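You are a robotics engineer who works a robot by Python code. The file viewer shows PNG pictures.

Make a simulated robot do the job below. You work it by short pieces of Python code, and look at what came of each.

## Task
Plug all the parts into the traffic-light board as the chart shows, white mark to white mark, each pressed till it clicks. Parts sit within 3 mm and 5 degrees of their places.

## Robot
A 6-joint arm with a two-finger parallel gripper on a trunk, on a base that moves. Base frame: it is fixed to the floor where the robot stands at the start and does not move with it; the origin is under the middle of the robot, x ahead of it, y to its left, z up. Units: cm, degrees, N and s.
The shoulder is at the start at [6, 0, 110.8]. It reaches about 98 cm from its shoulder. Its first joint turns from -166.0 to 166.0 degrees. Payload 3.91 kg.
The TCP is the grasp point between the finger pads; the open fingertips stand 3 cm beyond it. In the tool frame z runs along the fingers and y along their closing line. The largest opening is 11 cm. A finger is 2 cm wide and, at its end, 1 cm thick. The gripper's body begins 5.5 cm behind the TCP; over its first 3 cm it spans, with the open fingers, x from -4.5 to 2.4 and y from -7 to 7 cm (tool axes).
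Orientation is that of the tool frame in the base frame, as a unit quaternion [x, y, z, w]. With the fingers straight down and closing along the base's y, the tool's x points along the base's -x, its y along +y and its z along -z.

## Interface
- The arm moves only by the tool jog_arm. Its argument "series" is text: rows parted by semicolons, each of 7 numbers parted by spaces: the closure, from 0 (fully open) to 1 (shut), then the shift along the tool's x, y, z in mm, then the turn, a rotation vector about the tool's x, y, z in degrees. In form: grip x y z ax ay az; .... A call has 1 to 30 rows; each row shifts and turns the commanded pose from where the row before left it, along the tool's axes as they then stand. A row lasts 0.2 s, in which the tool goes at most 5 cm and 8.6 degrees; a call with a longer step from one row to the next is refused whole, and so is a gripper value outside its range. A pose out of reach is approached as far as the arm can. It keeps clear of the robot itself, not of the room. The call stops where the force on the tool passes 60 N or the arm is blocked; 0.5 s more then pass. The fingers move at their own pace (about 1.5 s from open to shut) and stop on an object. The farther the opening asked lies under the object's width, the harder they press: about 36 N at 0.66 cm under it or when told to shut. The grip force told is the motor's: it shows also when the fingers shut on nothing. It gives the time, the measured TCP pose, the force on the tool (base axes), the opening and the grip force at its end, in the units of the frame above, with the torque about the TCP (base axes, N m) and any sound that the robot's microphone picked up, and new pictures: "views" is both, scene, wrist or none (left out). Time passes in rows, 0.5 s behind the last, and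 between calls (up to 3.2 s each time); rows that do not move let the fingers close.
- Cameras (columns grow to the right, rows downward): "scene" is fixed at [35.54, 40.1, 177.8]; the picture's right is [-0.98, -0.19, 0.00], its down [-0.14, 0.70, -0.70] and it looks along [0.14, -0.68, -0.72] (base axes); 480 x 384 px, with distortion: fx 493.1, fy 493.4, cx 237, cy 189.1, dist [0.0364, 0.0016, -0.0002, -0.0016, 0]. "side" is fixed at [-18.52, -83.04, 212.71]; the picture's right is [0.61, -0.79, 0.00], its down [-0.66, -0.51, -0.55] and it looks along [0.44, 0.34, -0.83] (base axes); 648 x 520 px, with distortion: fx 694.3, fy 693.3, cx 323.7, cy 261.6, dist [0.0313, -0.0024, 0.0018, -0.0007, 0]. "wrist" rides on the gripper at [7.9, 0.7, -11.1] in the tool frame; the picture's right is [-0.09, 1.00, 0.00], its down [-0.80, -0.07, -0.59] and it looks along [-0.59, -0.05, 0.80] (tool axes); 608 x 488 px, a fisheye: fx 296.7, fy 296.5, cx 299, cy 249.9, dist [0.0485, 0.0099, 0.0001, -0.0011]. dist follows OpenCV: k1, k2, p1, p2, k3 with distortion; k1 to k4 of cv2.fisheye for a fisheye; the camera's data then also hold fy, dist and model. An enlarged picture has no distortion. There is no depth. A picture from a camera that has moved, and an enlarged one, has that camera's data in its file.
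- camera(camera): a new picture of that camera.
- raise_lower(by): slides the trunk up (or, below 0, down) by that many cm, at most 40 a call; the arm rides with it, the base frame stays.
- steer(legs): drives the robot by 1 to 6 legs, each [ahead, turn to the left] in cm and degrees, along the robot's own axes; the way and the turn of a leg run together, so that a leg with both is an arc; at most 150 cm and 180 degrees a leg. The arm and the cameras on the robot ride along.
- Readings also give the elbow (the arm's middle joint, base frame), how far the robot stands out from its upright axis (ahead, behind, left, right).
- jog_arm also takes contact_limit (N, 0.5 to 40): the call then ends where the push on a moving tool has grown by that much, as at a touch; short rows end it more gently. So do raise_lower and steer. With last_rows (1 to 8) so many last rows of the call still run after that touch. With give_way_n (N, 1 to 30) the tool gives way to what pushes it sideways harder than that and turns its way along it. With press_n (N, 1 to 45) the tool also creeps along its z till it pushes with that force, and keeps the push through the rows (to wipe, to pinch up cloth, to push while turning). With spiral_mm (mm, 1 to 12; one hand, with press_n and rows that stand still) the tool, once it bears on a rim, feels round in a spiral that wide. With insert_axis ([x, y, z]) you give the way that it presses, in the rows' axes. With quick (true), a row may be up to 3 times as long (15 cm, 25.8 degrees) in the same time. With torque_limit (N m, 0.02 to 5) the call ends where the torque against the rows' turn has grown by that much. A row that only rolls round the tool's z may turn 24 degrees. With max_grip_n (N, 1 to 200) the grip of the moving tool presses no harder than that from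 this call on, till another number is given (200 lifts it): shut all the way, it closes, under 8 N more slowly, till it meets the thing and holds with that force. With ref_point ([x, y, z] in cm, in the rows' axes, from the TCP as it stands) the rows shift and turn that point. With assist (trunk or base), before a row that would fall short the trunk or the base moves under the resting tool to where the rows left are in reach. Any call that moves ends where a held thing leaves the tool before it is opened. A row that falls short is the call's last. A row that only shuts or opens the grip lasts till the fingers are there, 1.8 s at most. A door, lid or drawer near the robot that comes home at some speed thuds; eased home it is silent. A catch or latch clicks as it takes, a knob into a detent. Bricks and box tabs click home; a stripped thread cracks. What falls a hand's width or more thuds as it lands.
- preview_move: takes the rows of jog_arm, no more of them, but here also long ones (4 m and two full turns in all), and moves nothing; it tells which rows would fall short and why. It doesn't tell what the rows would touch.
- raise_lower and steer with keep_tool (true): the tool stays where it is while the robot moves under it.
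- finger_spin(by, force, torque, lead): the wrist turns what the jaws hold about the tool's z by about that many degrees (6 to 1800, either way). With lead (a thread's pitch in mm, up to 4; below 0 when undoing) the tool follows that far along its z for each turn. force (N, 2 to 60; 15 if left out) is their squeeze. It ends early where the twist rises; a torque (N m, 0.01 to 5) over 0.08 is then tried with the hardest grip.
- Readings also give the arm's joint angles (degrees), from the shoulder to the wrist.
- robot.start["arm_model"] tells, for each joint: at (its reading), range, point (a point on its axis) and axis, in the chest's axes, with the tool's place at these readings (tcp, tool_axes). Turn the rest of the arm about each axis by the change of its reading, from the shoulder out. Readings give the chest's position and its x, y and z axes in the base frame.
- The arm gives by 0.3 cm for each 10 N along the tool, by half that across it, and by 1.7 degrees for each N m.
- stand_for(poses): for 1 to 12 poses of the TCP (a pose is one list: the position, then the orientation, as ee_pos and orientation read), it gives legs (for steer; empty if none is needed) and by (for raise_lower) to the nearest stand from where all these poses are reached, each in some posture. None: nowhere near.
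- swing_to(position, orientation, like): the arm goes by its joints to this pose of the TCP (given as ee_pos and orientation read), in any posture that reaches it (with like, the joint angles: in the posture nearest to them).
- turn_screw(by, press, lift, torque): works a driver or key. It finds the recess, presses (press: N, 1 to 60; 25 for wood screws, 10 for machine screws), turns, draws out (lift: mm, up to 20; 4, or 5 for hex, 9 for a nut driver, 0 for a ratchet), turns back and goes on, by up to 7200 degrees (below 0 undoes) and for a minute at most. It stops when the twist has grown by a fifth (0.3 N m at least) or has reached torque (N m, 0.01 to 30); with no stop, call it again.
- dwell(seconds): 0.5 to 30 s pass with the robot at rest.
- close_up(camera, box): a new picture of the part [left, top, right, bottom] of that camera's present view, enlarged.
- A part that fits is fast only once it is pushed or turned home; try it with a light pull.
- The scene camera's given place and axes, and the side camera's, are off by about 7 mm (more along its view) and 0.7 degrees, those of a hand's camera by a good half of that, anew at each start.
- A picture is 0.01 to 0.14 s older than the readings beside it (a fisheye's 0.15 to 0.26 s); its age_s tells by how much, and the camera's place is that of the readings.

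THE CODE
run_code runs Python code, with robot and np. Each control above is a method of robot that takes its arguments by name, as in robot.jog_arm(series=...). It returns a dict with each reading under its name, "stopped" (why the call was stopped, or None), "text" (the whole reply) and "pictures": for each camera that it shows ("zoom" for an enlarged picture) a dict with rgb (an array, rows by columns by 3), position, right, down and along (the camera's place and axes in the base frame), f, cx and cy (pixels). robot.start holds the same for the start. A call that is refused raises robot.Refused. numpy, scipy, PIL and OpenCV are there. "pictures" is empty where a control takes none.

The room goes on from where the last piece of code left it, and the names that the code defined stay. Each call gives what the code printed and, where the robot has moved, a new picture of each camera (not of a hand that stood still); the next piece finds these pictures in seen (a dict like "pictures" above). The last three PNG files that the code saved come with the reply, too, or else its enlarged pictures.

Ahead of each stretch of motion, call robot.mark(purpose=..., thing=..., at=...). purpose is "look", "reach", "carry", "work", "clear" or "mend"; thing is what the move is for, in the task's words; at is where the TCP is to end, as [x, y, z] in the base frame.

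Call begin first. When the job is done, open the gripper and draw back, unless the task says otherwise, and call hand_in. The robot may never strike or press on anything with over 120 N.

Request:
begin()

```text
The code runs in /workdir/runs/start0.
clock: 0.0
ee_pos: [39.71, 28.14, 115.87]
orientation: [0.0, 1.0, 0.0, 0.0]
force: [-0.9, 0.9, -0.3]
moment: [0.02, -0.04, -0.02]
gripper_width: 11.0
grasp_force: 0.0
joint angles: [-39.9, 7.9, 0.0, 109.2, 0.0, 62.9, 39.9]
elbow: [13.26, 6.2, 150.22]
trunk travel left (down, up): [-53.3, 7.7]
robot x, y, heading: [0.11, -0.41, -0.1]
stands out: [45.3, 26.0, 35.2, 26.3]
chest position: [-0.04, 0.03, 110.84]
chest axes: [[1.0, 0.0, -0.0001], [0.0, 1.0, -0.0001], [0.0001, 0.0001, 1.0]]
at 0 s; pictures: scene, wrist, side
```

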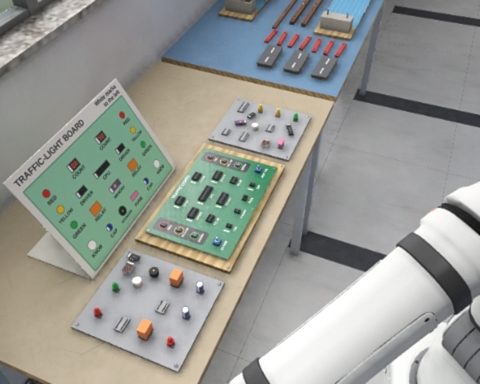

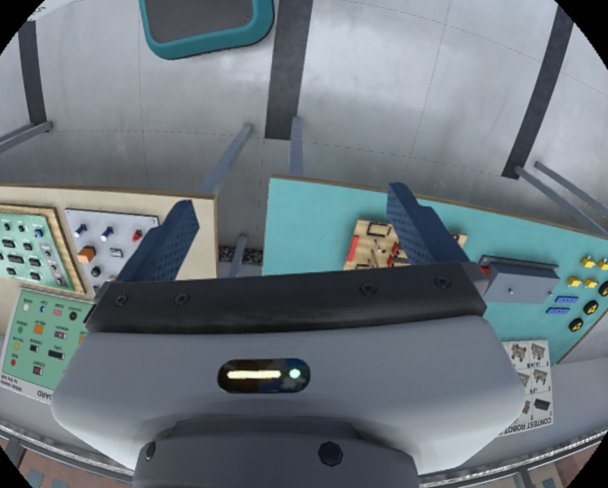

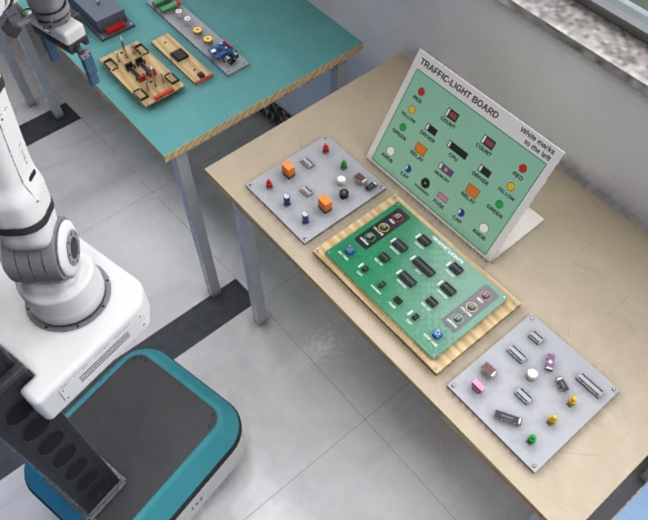

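```python
import numpy as np, cv2, json
from PIL import Image
print(robot.start.keys())
for k,v in robot.start.items():
    if k!='pictures' and k!='text': print(k, v)
for k,p in robot.start['pictures'].items():
    print(k, {a:(b if a!='rgb' else b.shape) for a,b in p.items()})
Z={}
def zoom(cam,box,name):
    r=robot.close_up(camera=cam,box=box)
    p=r['pictures']['zoom']
    Z[name]=p
    Image.fromarray(p['rgb']).save(name+'.png')
    return p
p=zoom('side',[360,40,580,270],'chart_side')
print({a:(b if a!='rgb' else b.shape) for a,b in p.items()})
p=zoom('scene',[0,70,190,290],'chart_scene')
p=zoom('side',[305,185,530,380],'board_side')
```

```text
dict_keys(['stopped', 'text', 'clock', 'ee_pos', 'orientation', 'force', 'moment', 'gripper_width', 'grasp_force', 'joint angles', 'elbow', 'trunk travel left (down, up)', 'robot x, y, heading', 'stands out', 'chest position', 'chest axes', 'pictures', 'arm_model'])
stopped None
clock 0.0
ee_pos [39.71, 28.14, 115.87]
orientation [0.0, 1.0, 0.0, 0.0]
force [-0.9, 0.9, -0.3]
moment [0.02, -0.04, -0.02]
gripper_width 11.0
grasp_force 0.0
joint angles [-39.9, 7.9, 0.0, 109.2, 0.0, 62.9, 39.9]
elbow [13.26, 6.2, 150.22]
trunk travel left (down, up) [-53.3, 7.7]
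robot x, y, heading [0.11, -0.41, -0.1]
stands out [45.3, 26.0, 35.2, 26.3]
chest position [-0.04, 0.03, 110.84]
chest axes [[1.0, 0.0, -0.0001], [0.0, 1.0, -0.0001], [0.0001, 0.0001, 1.0]]
arm_model {'at': [-39.9, 7.91, 0.0, 109.18, -0.01, 62.9, 39.9], 'range': [[-164.0, 164.0], [-84.0, 118.0], [0.0, 0.0], [2.0, 147.0], [-164.0, 164.0], [-115.0, 115.0], [-172.0, 172.0]], 'point': [[5.99, 0.0, -15.98], [5.99, -0.01, 0.02], [7.26, 1.05, 11.9], [13.09, 5.93, 39.12], [22.49, 13.79, 37.09], [39.68, 28.16, 25.63], [39.68, 28.16, 18.63]], 'axis': [[0.0001, 0.0001, -1.0], [-0.6415, 0.7671, 0.0], [0.0, 0.0, 0.0], [-0.6415, 0.7671, 0.0], [0.683, 0.5711, -0.4554], [-0.6415, 0.7671, -0.0001], [0.0001, 0.0, -1.0]], 'slides': [False, False, False, False, False, False, False], 'tcp': [39.68, 28.16, 5.13], 'tool_axes': [[-1.0, 0.0, -0.0001], [0.0, 1.0, 0.0], [0.0001, 0.0, -1.0]]}
scene {'position': array([ 35.54,  40.1 , 177.8 ]), 'right': array([-0.981 , -0.1942,  0.    ]), 'down': array([-0.1393,  0.7039, -0.6965]), 'along': array([ 0.1352, -0.6833, -0.7175]), 'f': 493.1, 'cx': 237.0, 'cy': 189.1, 'fy': 493.4, 'dist': array([ 0.0364,  0.0016, -0.0002, -0.0016,  0.    ]), 'model': 'radial', 'age_s': 0.07, 'rgb': (384, 480, 3)}
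wrist {'position': array([ 31.68,  28.86, 126.94]), 'right': array([8.800e-02, 9.961e-01, 2.000e-04]), 'down': array([ 0.8006, -0.0709,  0.5951]), 'along': array([ 0.5928, -0.0522, -0.8037]), 'f': 296.7, 'cx': 299.0, 'cy': 249.9, 'fy': 296.5, 'dist': array([ 0.0485,  0.0099,  0.0001, -0.0011]), 'model': 'fisheye', 'age_s': 0.249, 'rgb': (488, 608, 3)}
side {'position': array([-18.52, -83.04, 212.71]), 'right': array([ 0.6113, -0.7914,  0.    ]), 'down': array([-0.6591, -0.5091, -0.5535]), 'along': array([ 0.4381,  0.3384, -0.8328]), 'f': 694.3, 'cx': 323.7, 'cy': 261.6, 'fy': 693.3, 'dist': array([ 0.0313, -0.0024,  0.0018, -0.0007,  0.    ]), 'model': 'radial', 'age_s': 0.063, 'rgb': (520, 648, 3)}
{'position': array([-18.52, -83.04, 212.71]), 'right': array([ 0.6113, -0.7914,  0.    ]), 'down': array([-0.6591, -0.5091, -0.5535]), 'along': array([ 0.4381,  0.3384, -0.8328]), 'f': 1568.5, 'cx': -5.6, 'cy': 500.5, 'age_s': 0.063, 'rgb': (520, 648, 3)}
at 0 s; pictures: chart_side.png, chart_scene.png, board_side.png
```

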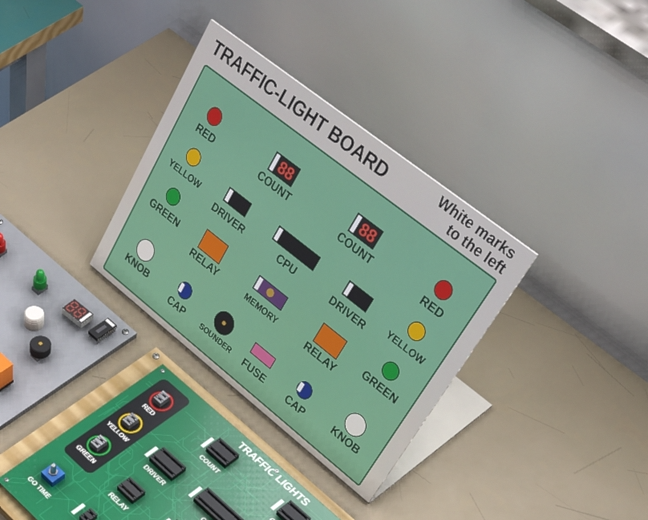

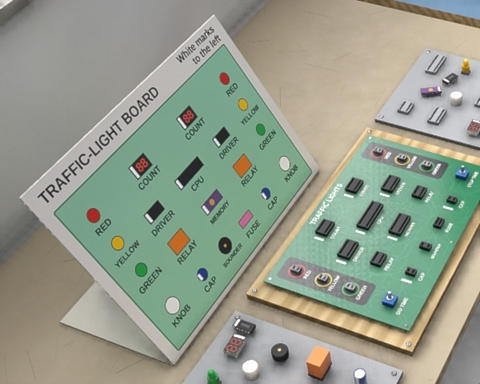

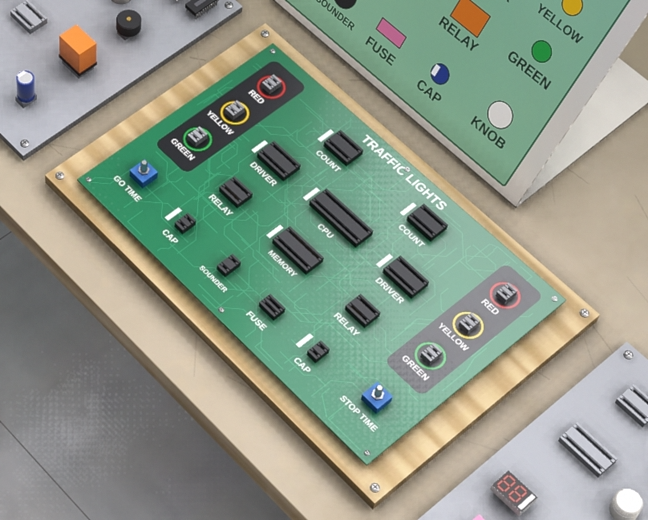

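```python
p=zoom('side',[240,130,395,250],'trayL_side')
p=zoom('side',[440,310,630,475],'trayR_side')
p=zoom('scene',[65,240,235,380],'trayL_scene')
```

```text
at 0 s; pictures: trayL_side.png, trayR_side.png, trayL_scene.png
```

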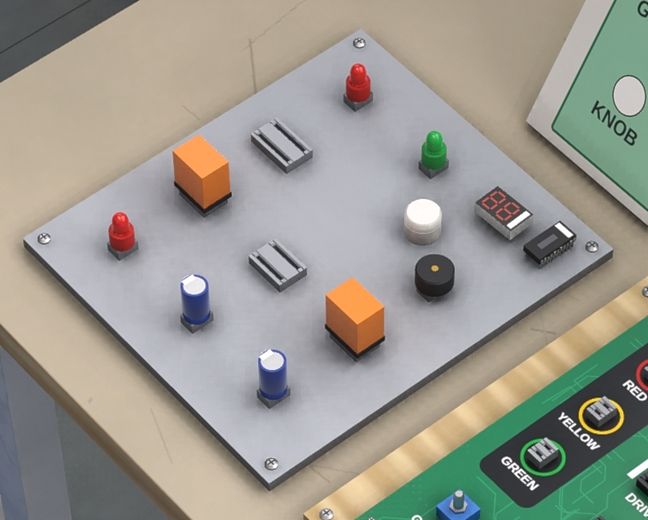

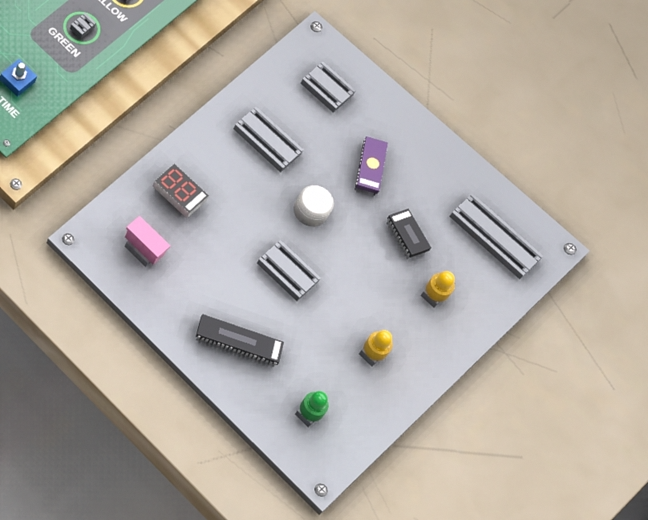

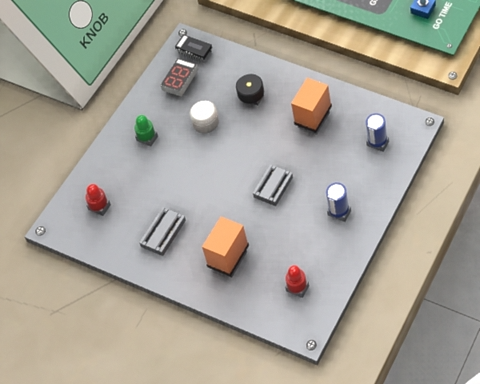

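```python
p=zoom('scene',[200,85,320,170],'trayR_scene')
p=zoom('scene',[130,135,295,275],'board_scene')
```

```text
at 0 s; pictures: trayR_scene.png, board_scene.png
```

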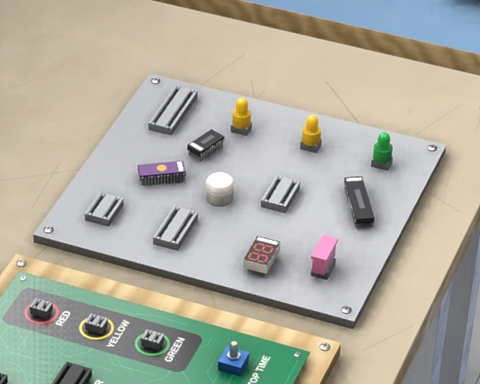

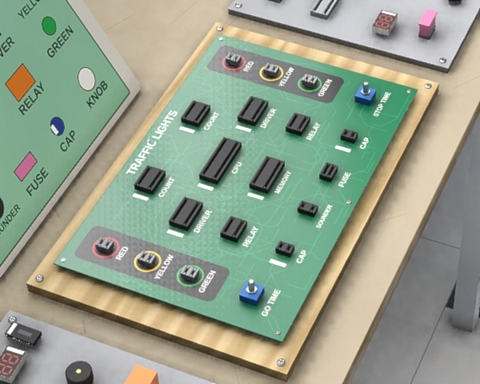

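```python
def Rcam(p): return np.array([p['right'],p['down'],p['along']],float)  # rows: cam axes in base
def K_of(p):
    return np.array([[p['f'],0,p['cx']],[0,p.get('fy',p['f']),p['cy']],[0,0,1]],float)
def undist(p,uv):
    uv=np.asarray(uv,float).reshape(-1,1,2); K=K_of(p)
    m=p.get('model')
    if m=='fisheye': n=cv2.fisheye.undistortPoints(uv,K,np.array(p['dist'],float))
    elif m=='radial': n=cv2.undistortPoints(uv,K,np.array(p['dist'],float))
    else: n=cv2.undistortPoints(uv,K,None)
    n=n.reshape(-1,2); return np.c_[n,np.ones(len(n))]
def ray(p,uv):
    d=undist(p,uv)@Rcam(p); d/=np.linalg.norm(d,axis=1,keepdims=True)
    return np.array(p['position'],float), d
def proj(p,P):
    P=np.asarray(P,float).reshape(-1,3); c=(P-p['position'])@Rcam(p).T; K=K_of(p); m=p.get('model')
    if m=='fisheye': return cv2.fisheye.projectPoints(c.reshape(-1,1,3),np.zeros(3),np.zeros(3),K,np.array(p['dist'],float))[0].reshape(-1,2)
    return cv2.projectPoints(c,np.zeros(3),np.zeros(3),K,np.array(p['dist'],float) if m=='radial' else None)[0].reshape(-1,2)
def tri(obs):
    A=np.zeros((3,3));b=np.zeros(3);L=[]
    for p,uv in obs:
        o,d=ray(p,uv);d=d[0];M=np.eye(3)-np.outer(d,d);A+=M;b+=M@o;L.append((M,o))
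    X=np.linalg.solve(A,b);return X,[float(np.linalg.norm(M@(X-o))) for M,o in L]
def onz(p,uv,z):
    o,d=ray(p,uv); t=(z-o[2])/d[:,2]; return o+d*t[:,None]
np.set_printoptions(precision=2,suppress=True,linewidth=160)
pairs={'TL_a':(('trayL_side',(359,42)),('trayL_scene',(40,230))),
'TL_b':(('trayL_side',(44,238)),('trayL_scene',(311,344))),
'TL_c':(('trayL_side',(271,464)),('trayL_scene',(430,121))),
'TL_d':(('trayL_side',(592,246)),('trayL_scene',(183,32))),
'TR_a':(('trayR_side',(317,26)),('trayR_scene',(48,230))),
'TR_b':(('trayR_side',(68,238)),('trayR_scene',(346,309))),
'TR_c':(('trayR_side',(321,489)),('trayR_scene',(432,147))),
'TR_d':(('trayR_side',(570,248)),('trayR_scene',(155,80))),
'B_a':(('board_side',(265,34)),('board_scene',(39,278))),
'B_b':(('board_side',(60,175)),('board_scene',(281,362))),
'B_c':(('board_side',(375,487)),('board_scene',(428,86))),
'B_d':(('board_side',(584,313)),('board_scene',(219,28))),
}
for k,o in pairs.items():
    X,e=tri([(Z[n],uv) for n,uv in o]);print(k,X,np.round(e,2))
```

```text
TL_a [80.75 -6.33 80.62] [0.85 0.85]
TL_b [56.96 -1.3  80.94] [0.75 0.75]
TL_c [ 52.51 -21.97  80.82] [0.68 0.68]
TL_d [ 76.29 -27.06  80.56] [0.81 0.81]
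TR_a [ 66.48 -73.84  80.13] [0.69 0.69]
TR_b [ 42.64 -68.62  80.56] [0.52 0.52]
TR_c [ 38.23 -89.42  80.36] [0.44 0.44]
TR_d [ 62.05 -94.65  80.05] [0.59 0.59]
B_a [ 75.36 -31.77  80.83] [0.74 0.74]
B_b [ 51.57 -26.65  81.2 ] [0.67 0.67]
B_c [ 43.64 -63.94  80.89] [0.55 0.55]
B_d [ 67.45 -69.12  80.6 ] [0.61 0.61]
at 0 s; pictures: none, as the robot has not moved
```

```python
def zc(cam,c,name,k=6):
    W,H={'side':(648,520),'scene':(480,384),'wrist':(608,488)}[cam]
    w,h=W/k,H/k
    l=int(round(min(max(c[0]-w/2,0),W-w)));t=int(round(min(max(c[1]-h/2,0),H-h)))
    return zoom(cam,[l,t,l+int(round(w)),t+int(round(h))],name)
zc('side',(380,240),'s_b1');zc('side',(420,280),'s_b2');zc('side',(455,315),'s_b3')
for n in ['s_b1','s_b2','s_b3']:
    Image.fromarray(Z[n]['rgb']).resize((1296,1040),Image.LANCZOS).save(n+'.png')
```

```text
at 0 s; pictures: s_b1.png, s_b2.png, s_b3.png
```

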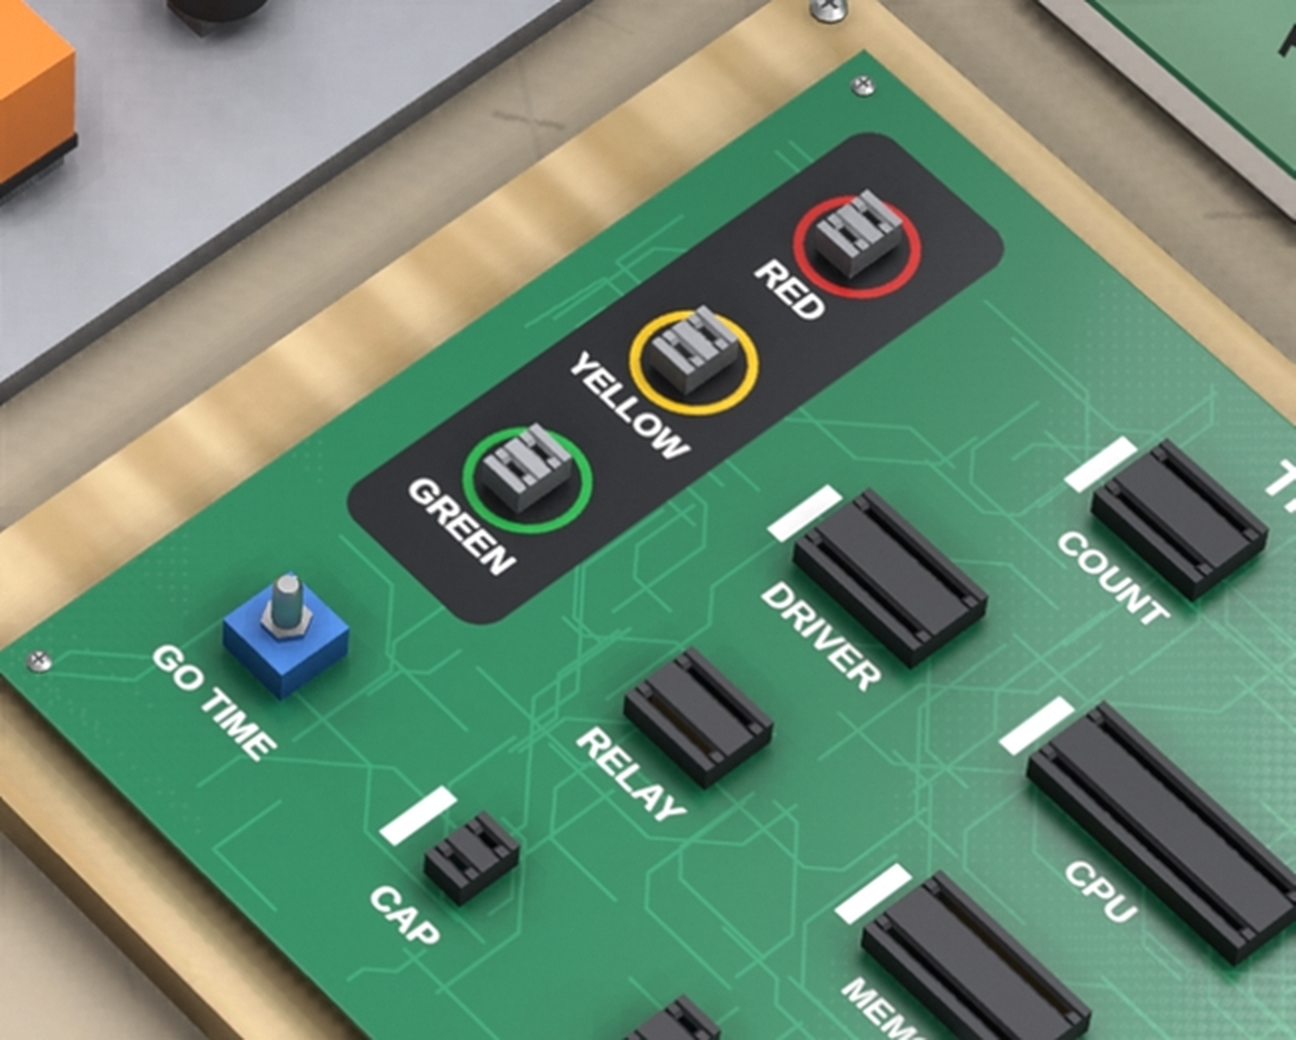

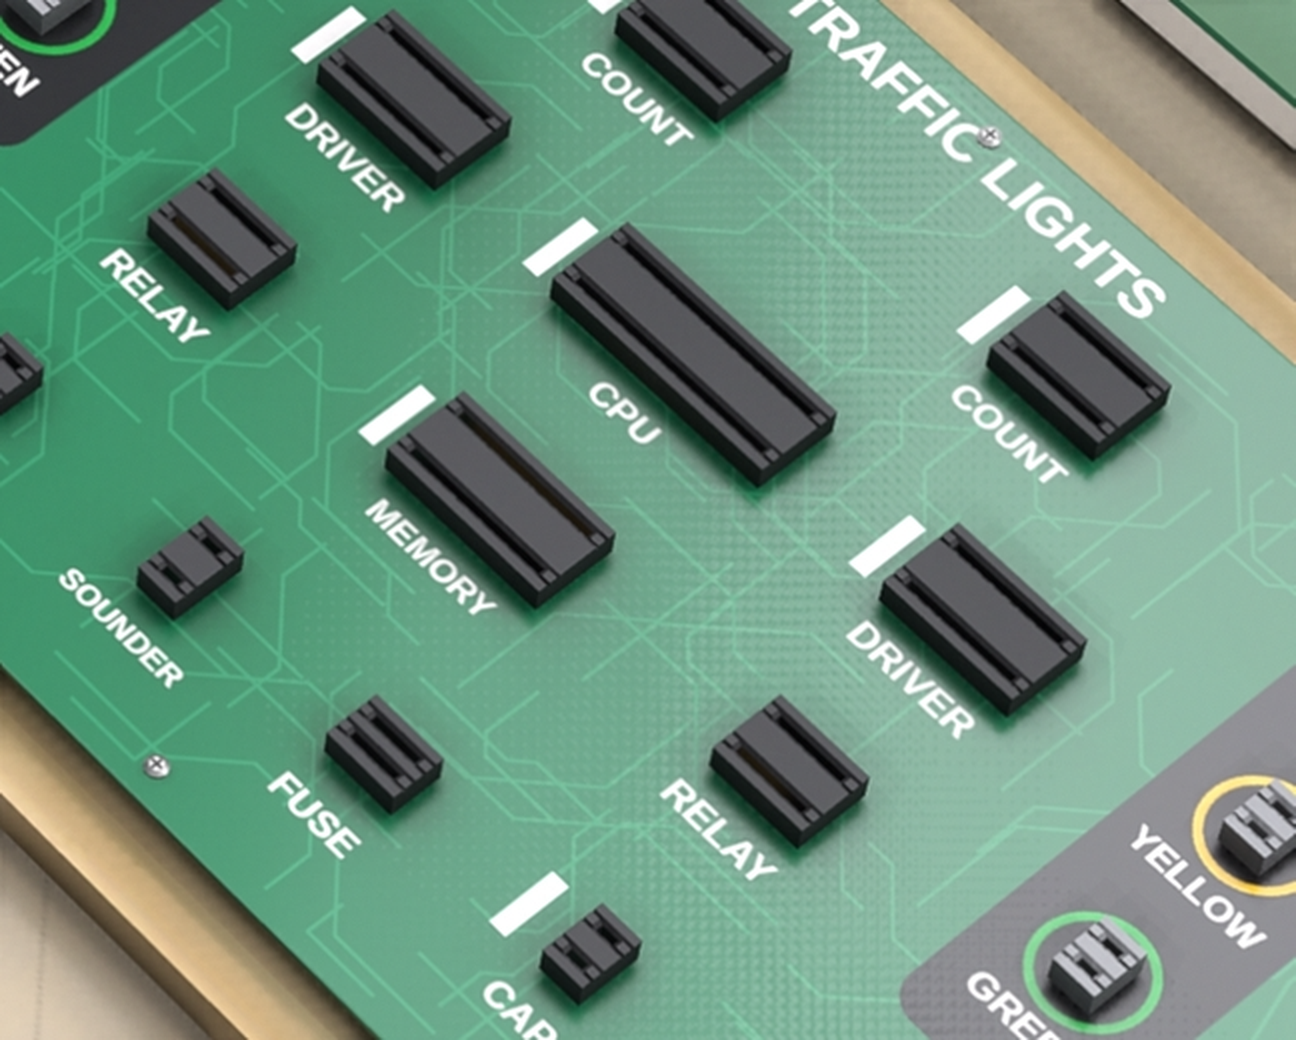

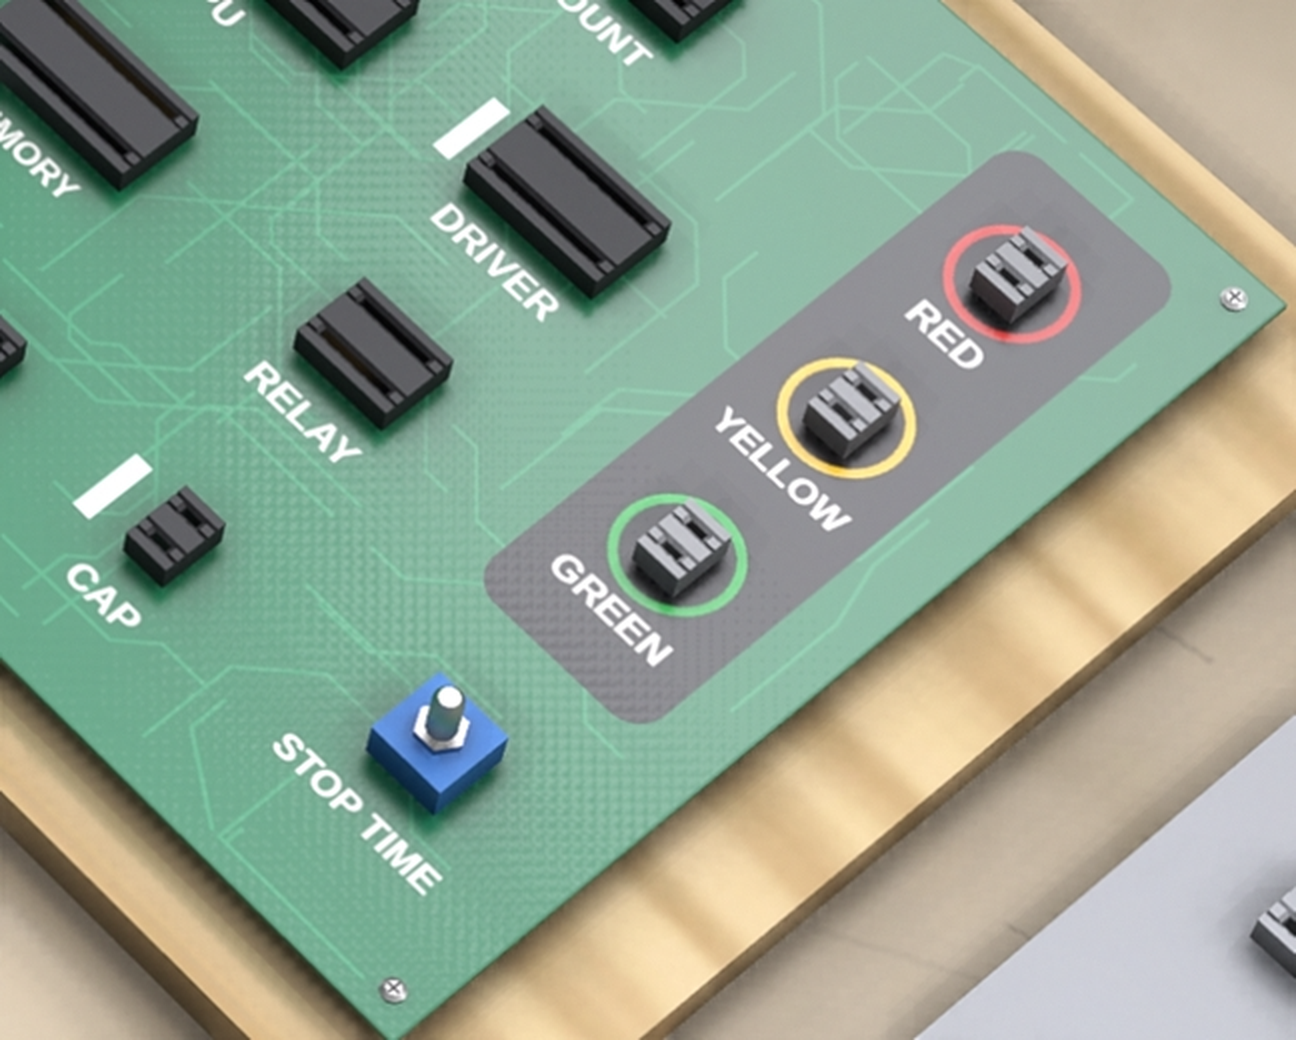

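```python
def big(names,k=2):
    for n in names:
        a=Z[n]['rgb'];Image.fromarray(a).resize((a.shape[1]*k,a.shape[0]*k),Image.LANCZOS).save(n+'.png')
zc('side',(295,200),'s_l1');zc('side',(340,172),'s_l2');zc('side',(500,395),'s_r1');zc('side',(568,368),'s_r2');zc('side',(545,430),'s_r3')
big(['s_r2','s_r3','s_l1','s_l2','s_r1'])
```

```text
at 0 s; pictures: s_l1.png, s_l2.png, s_r1.png
```

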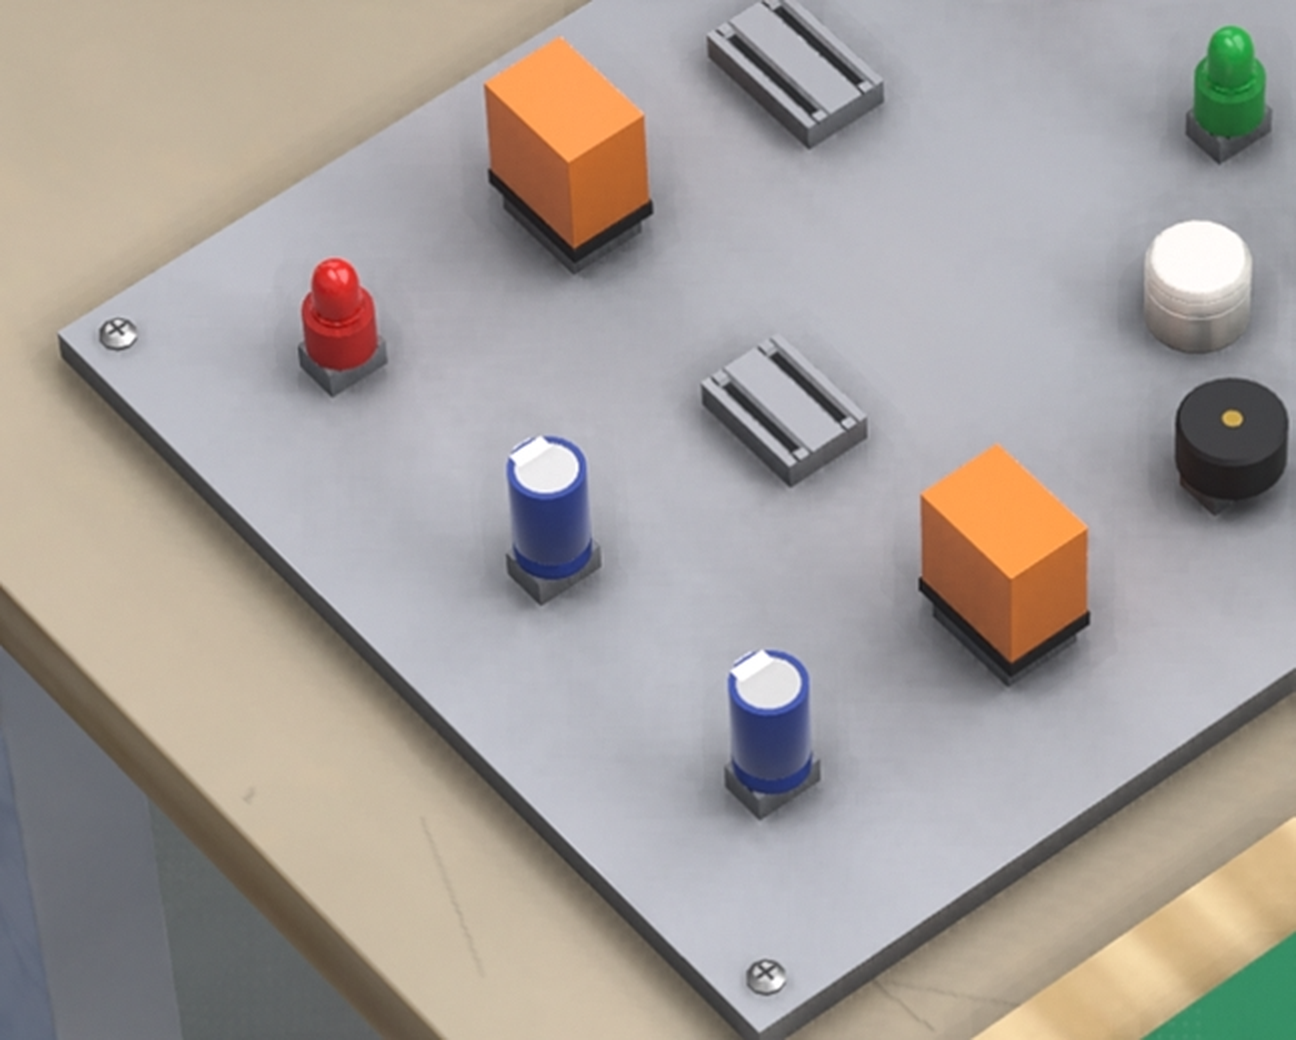

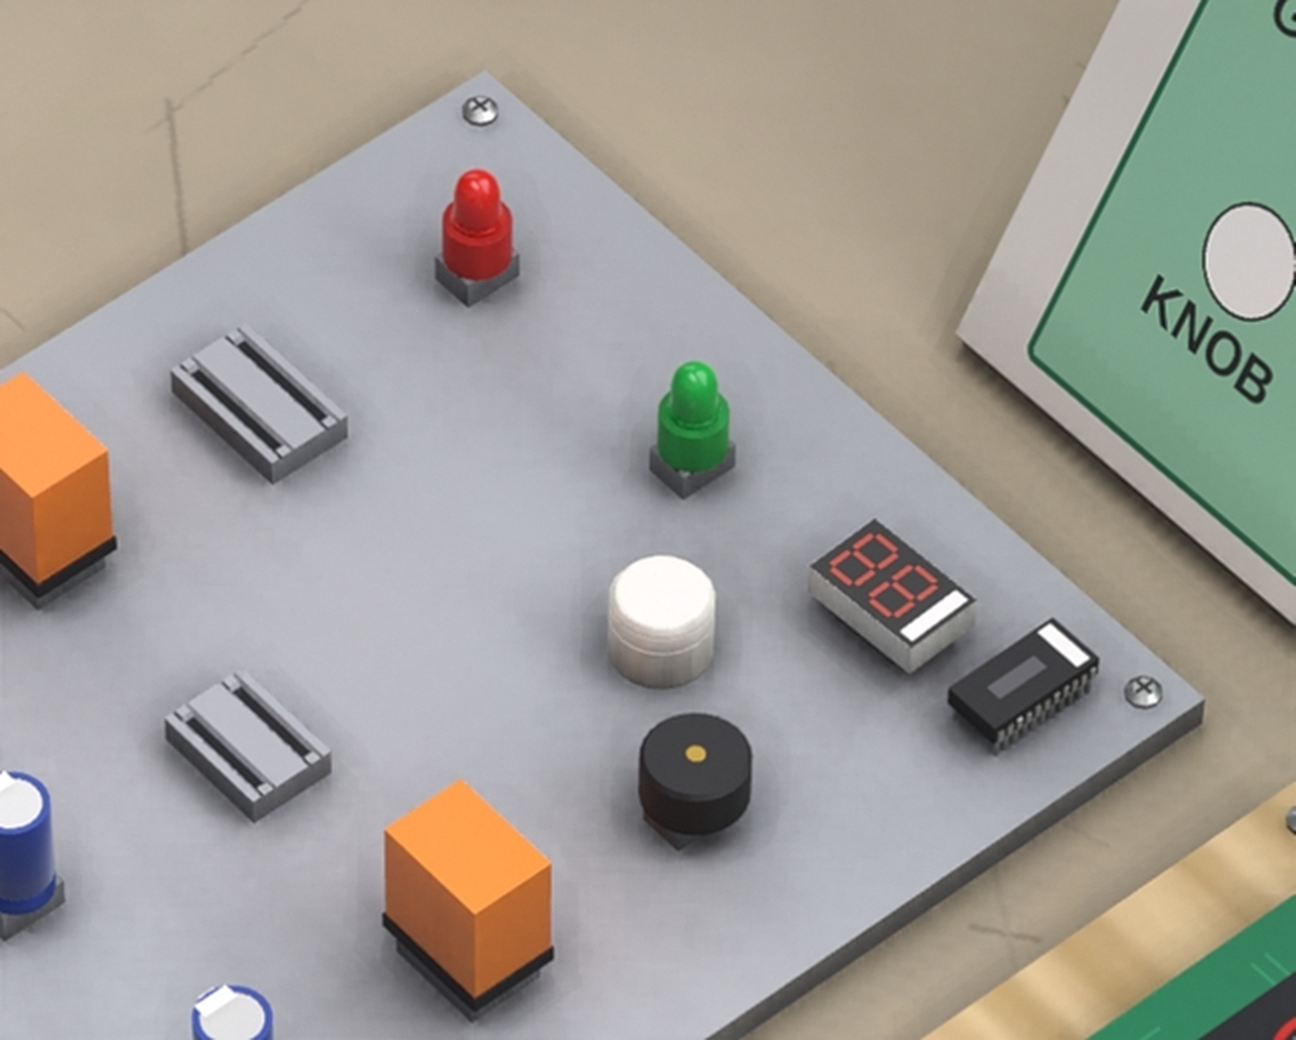

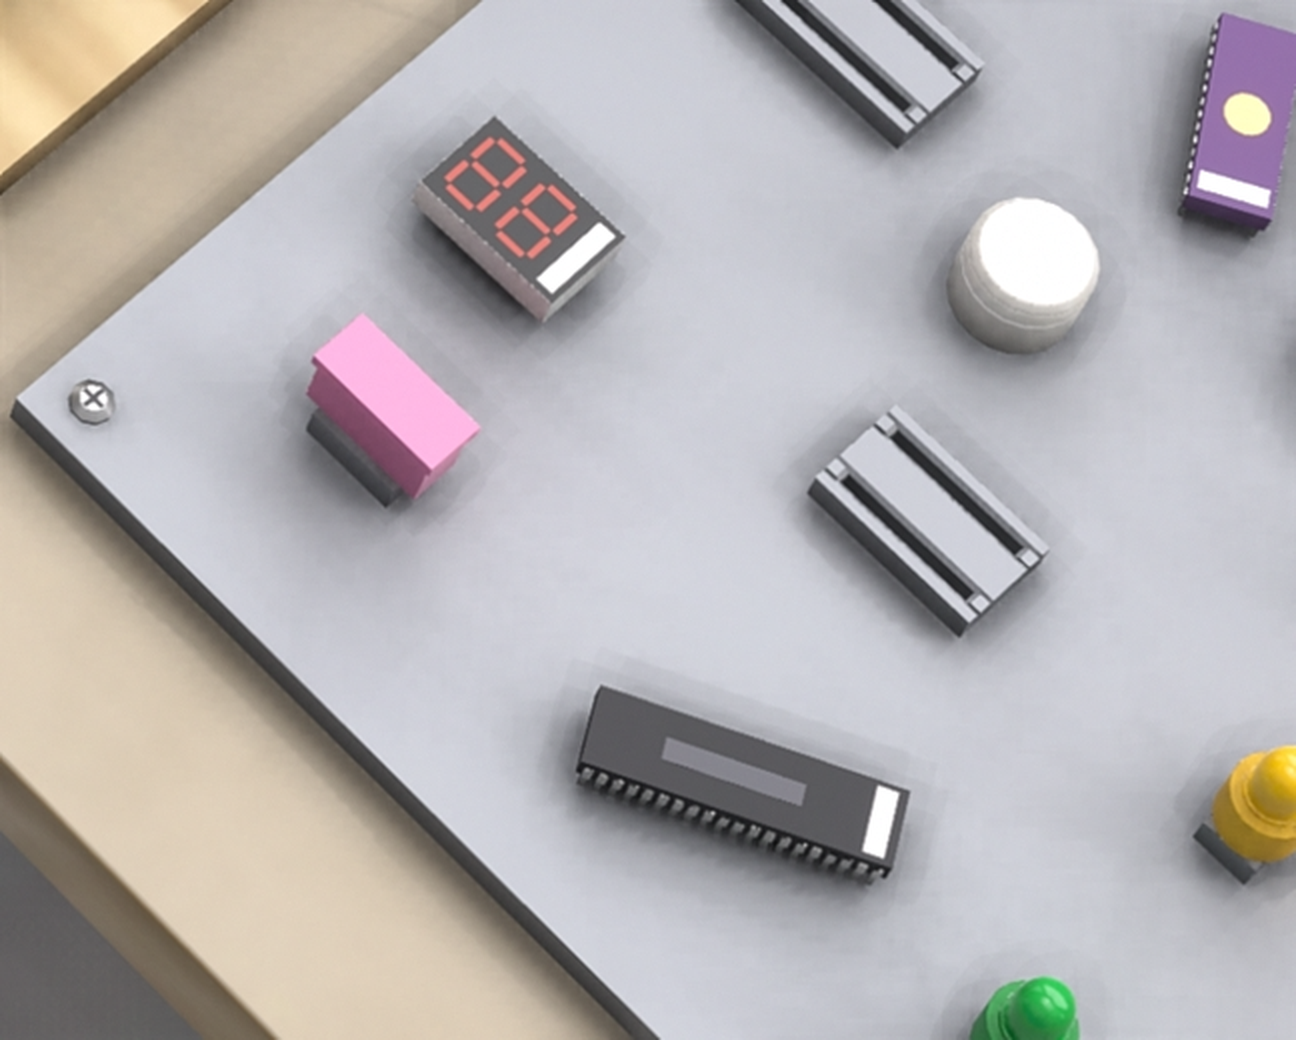

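View /workdir/runs/start0/s_r2.png

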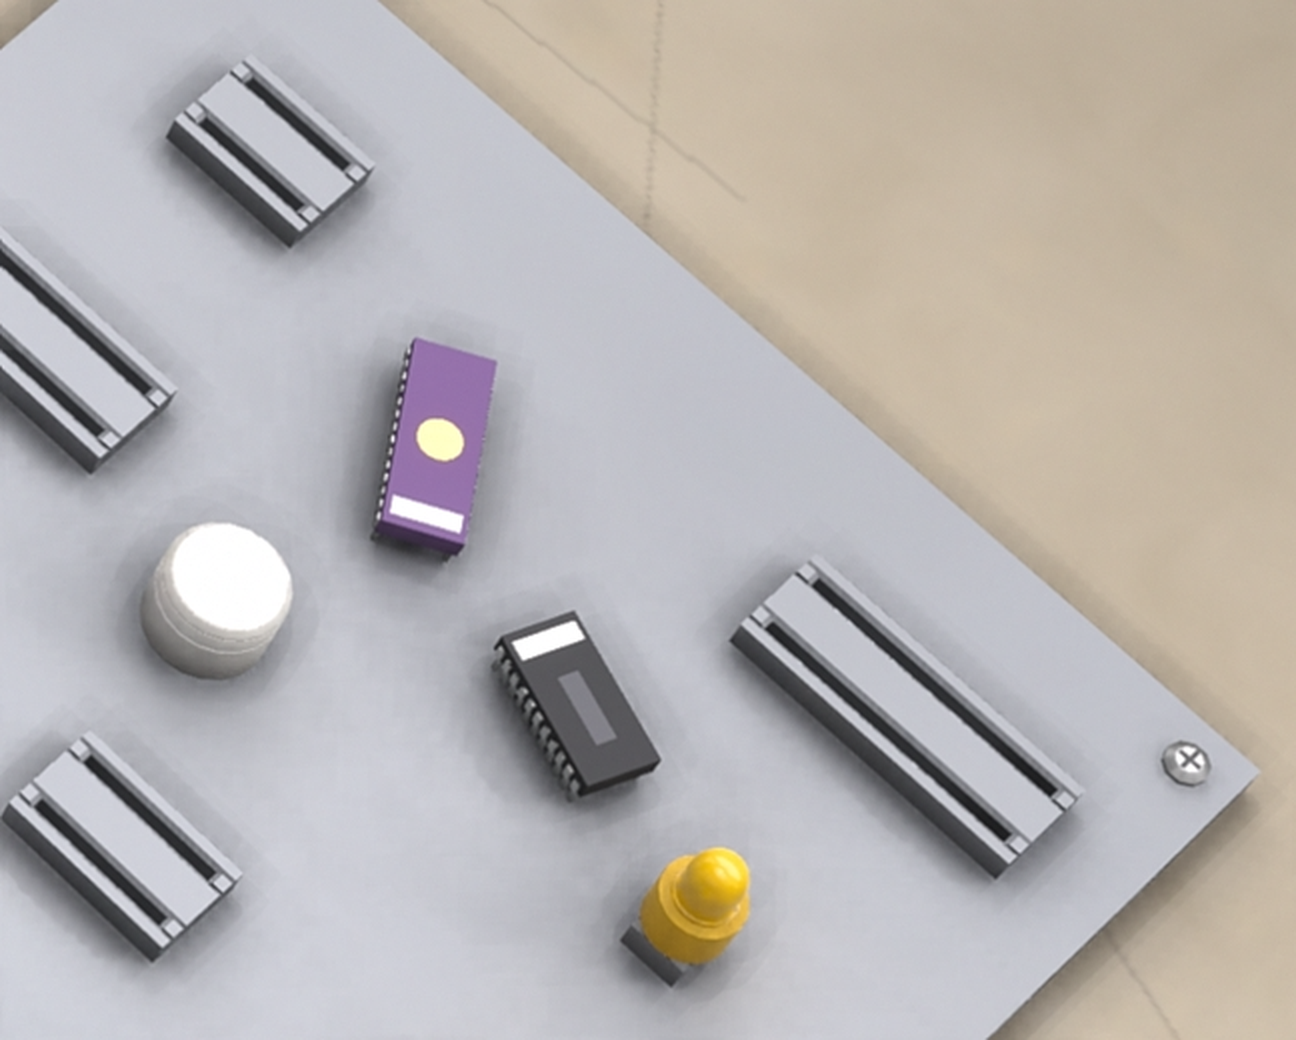

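```python
for c,n in [((120,290),'c_l1'),((180,290),'c_l2'),((110,330),'c_l3'),((175,340),'c_l4'),((170,225),'c_b1'),((220,238),'c_b2'),((205,190),'c_b3'),((245,175),'c_b4'),((243,125),'c_r1'),((280,130),'c_r2')]:
    zc('scene',c,n)
big(['c_l3','c_l4','c_b1','c_b2','c_b3','c_b4','c_r2','c_l1','c_l2','c_r1'],k=2)
```

```text
at 0 s; pictures: c_l1.png, c_l2.png, c_r1.png
```

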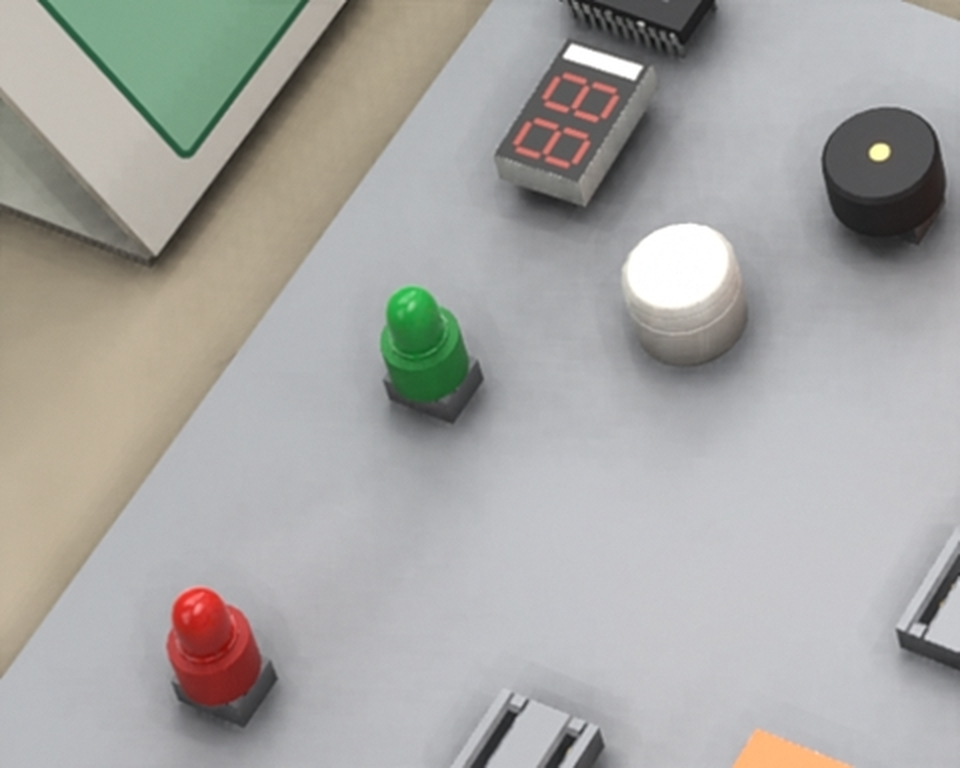

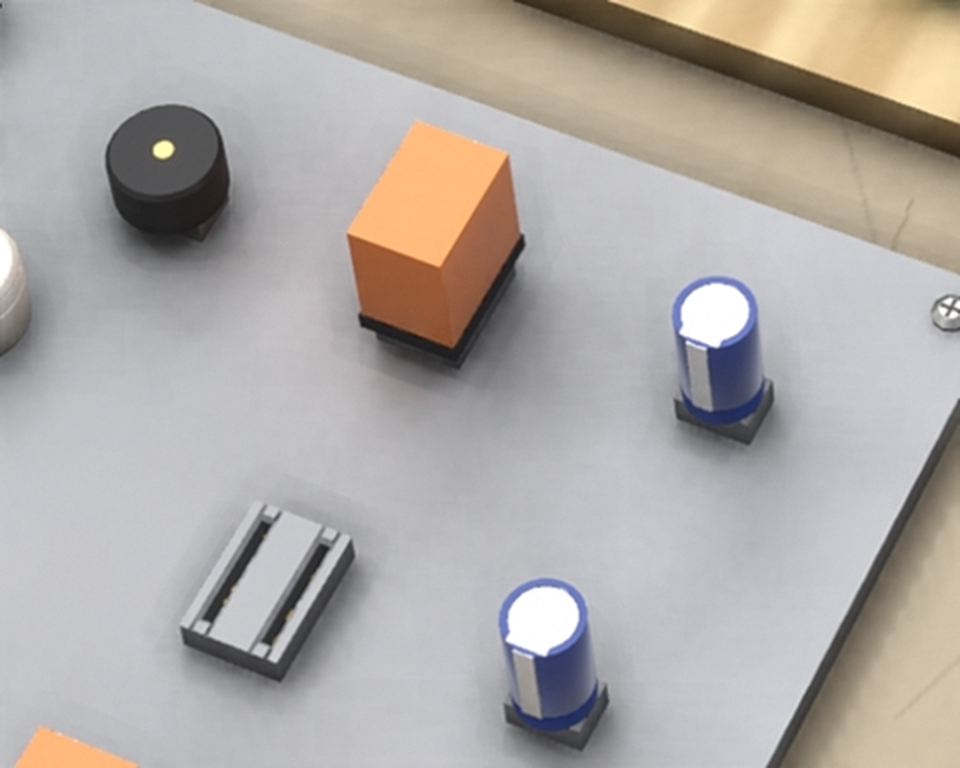

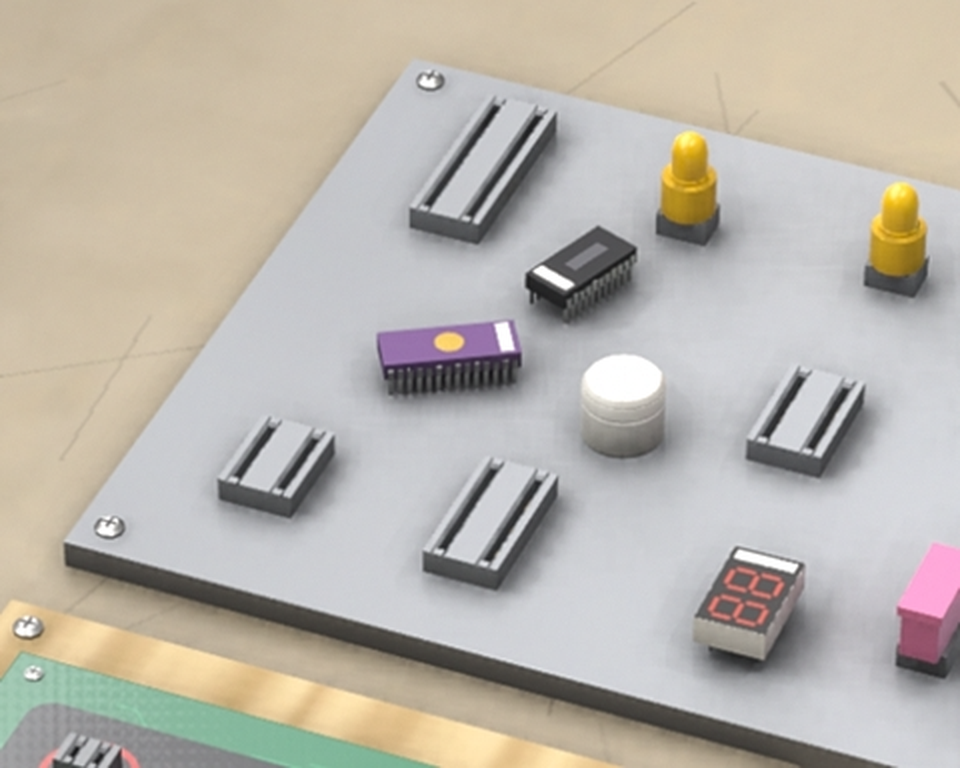

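```python
zc('side',(62,45),'s_g0')
r=robot.camera(camera='wrist');W0=r['pictures']['wrist']
Image.fromarray(W0['rgb']).resize((1216,976),Image.LANCZOS).save('w0.png')
zc('wrist',(80,255),'w_0z',k=3.5)
big(['s_g0','w_0z'])
print(r['text'])
print({a:(b if a!='rgb' else b.shape) for a,b in Z['w_0z'].items()})
```

```text
taken
{'position': array([ 31.68,  28.86, 126.94]), 'right': array([0.09, 1.  , 0.  ]), 'down': array([ 0.8 , -0.07,  0.6 ]), 'along': array([ 0.59, -0.05, -0.8 ]), 'f': 598.7, 'cx': 873.4, 'cy': 289.8, 'age_s': 0.249, 'rgb': (608, 608, 3)}
at 0 s; pictures: w0.png, s_g0.png, w_0z.png
```

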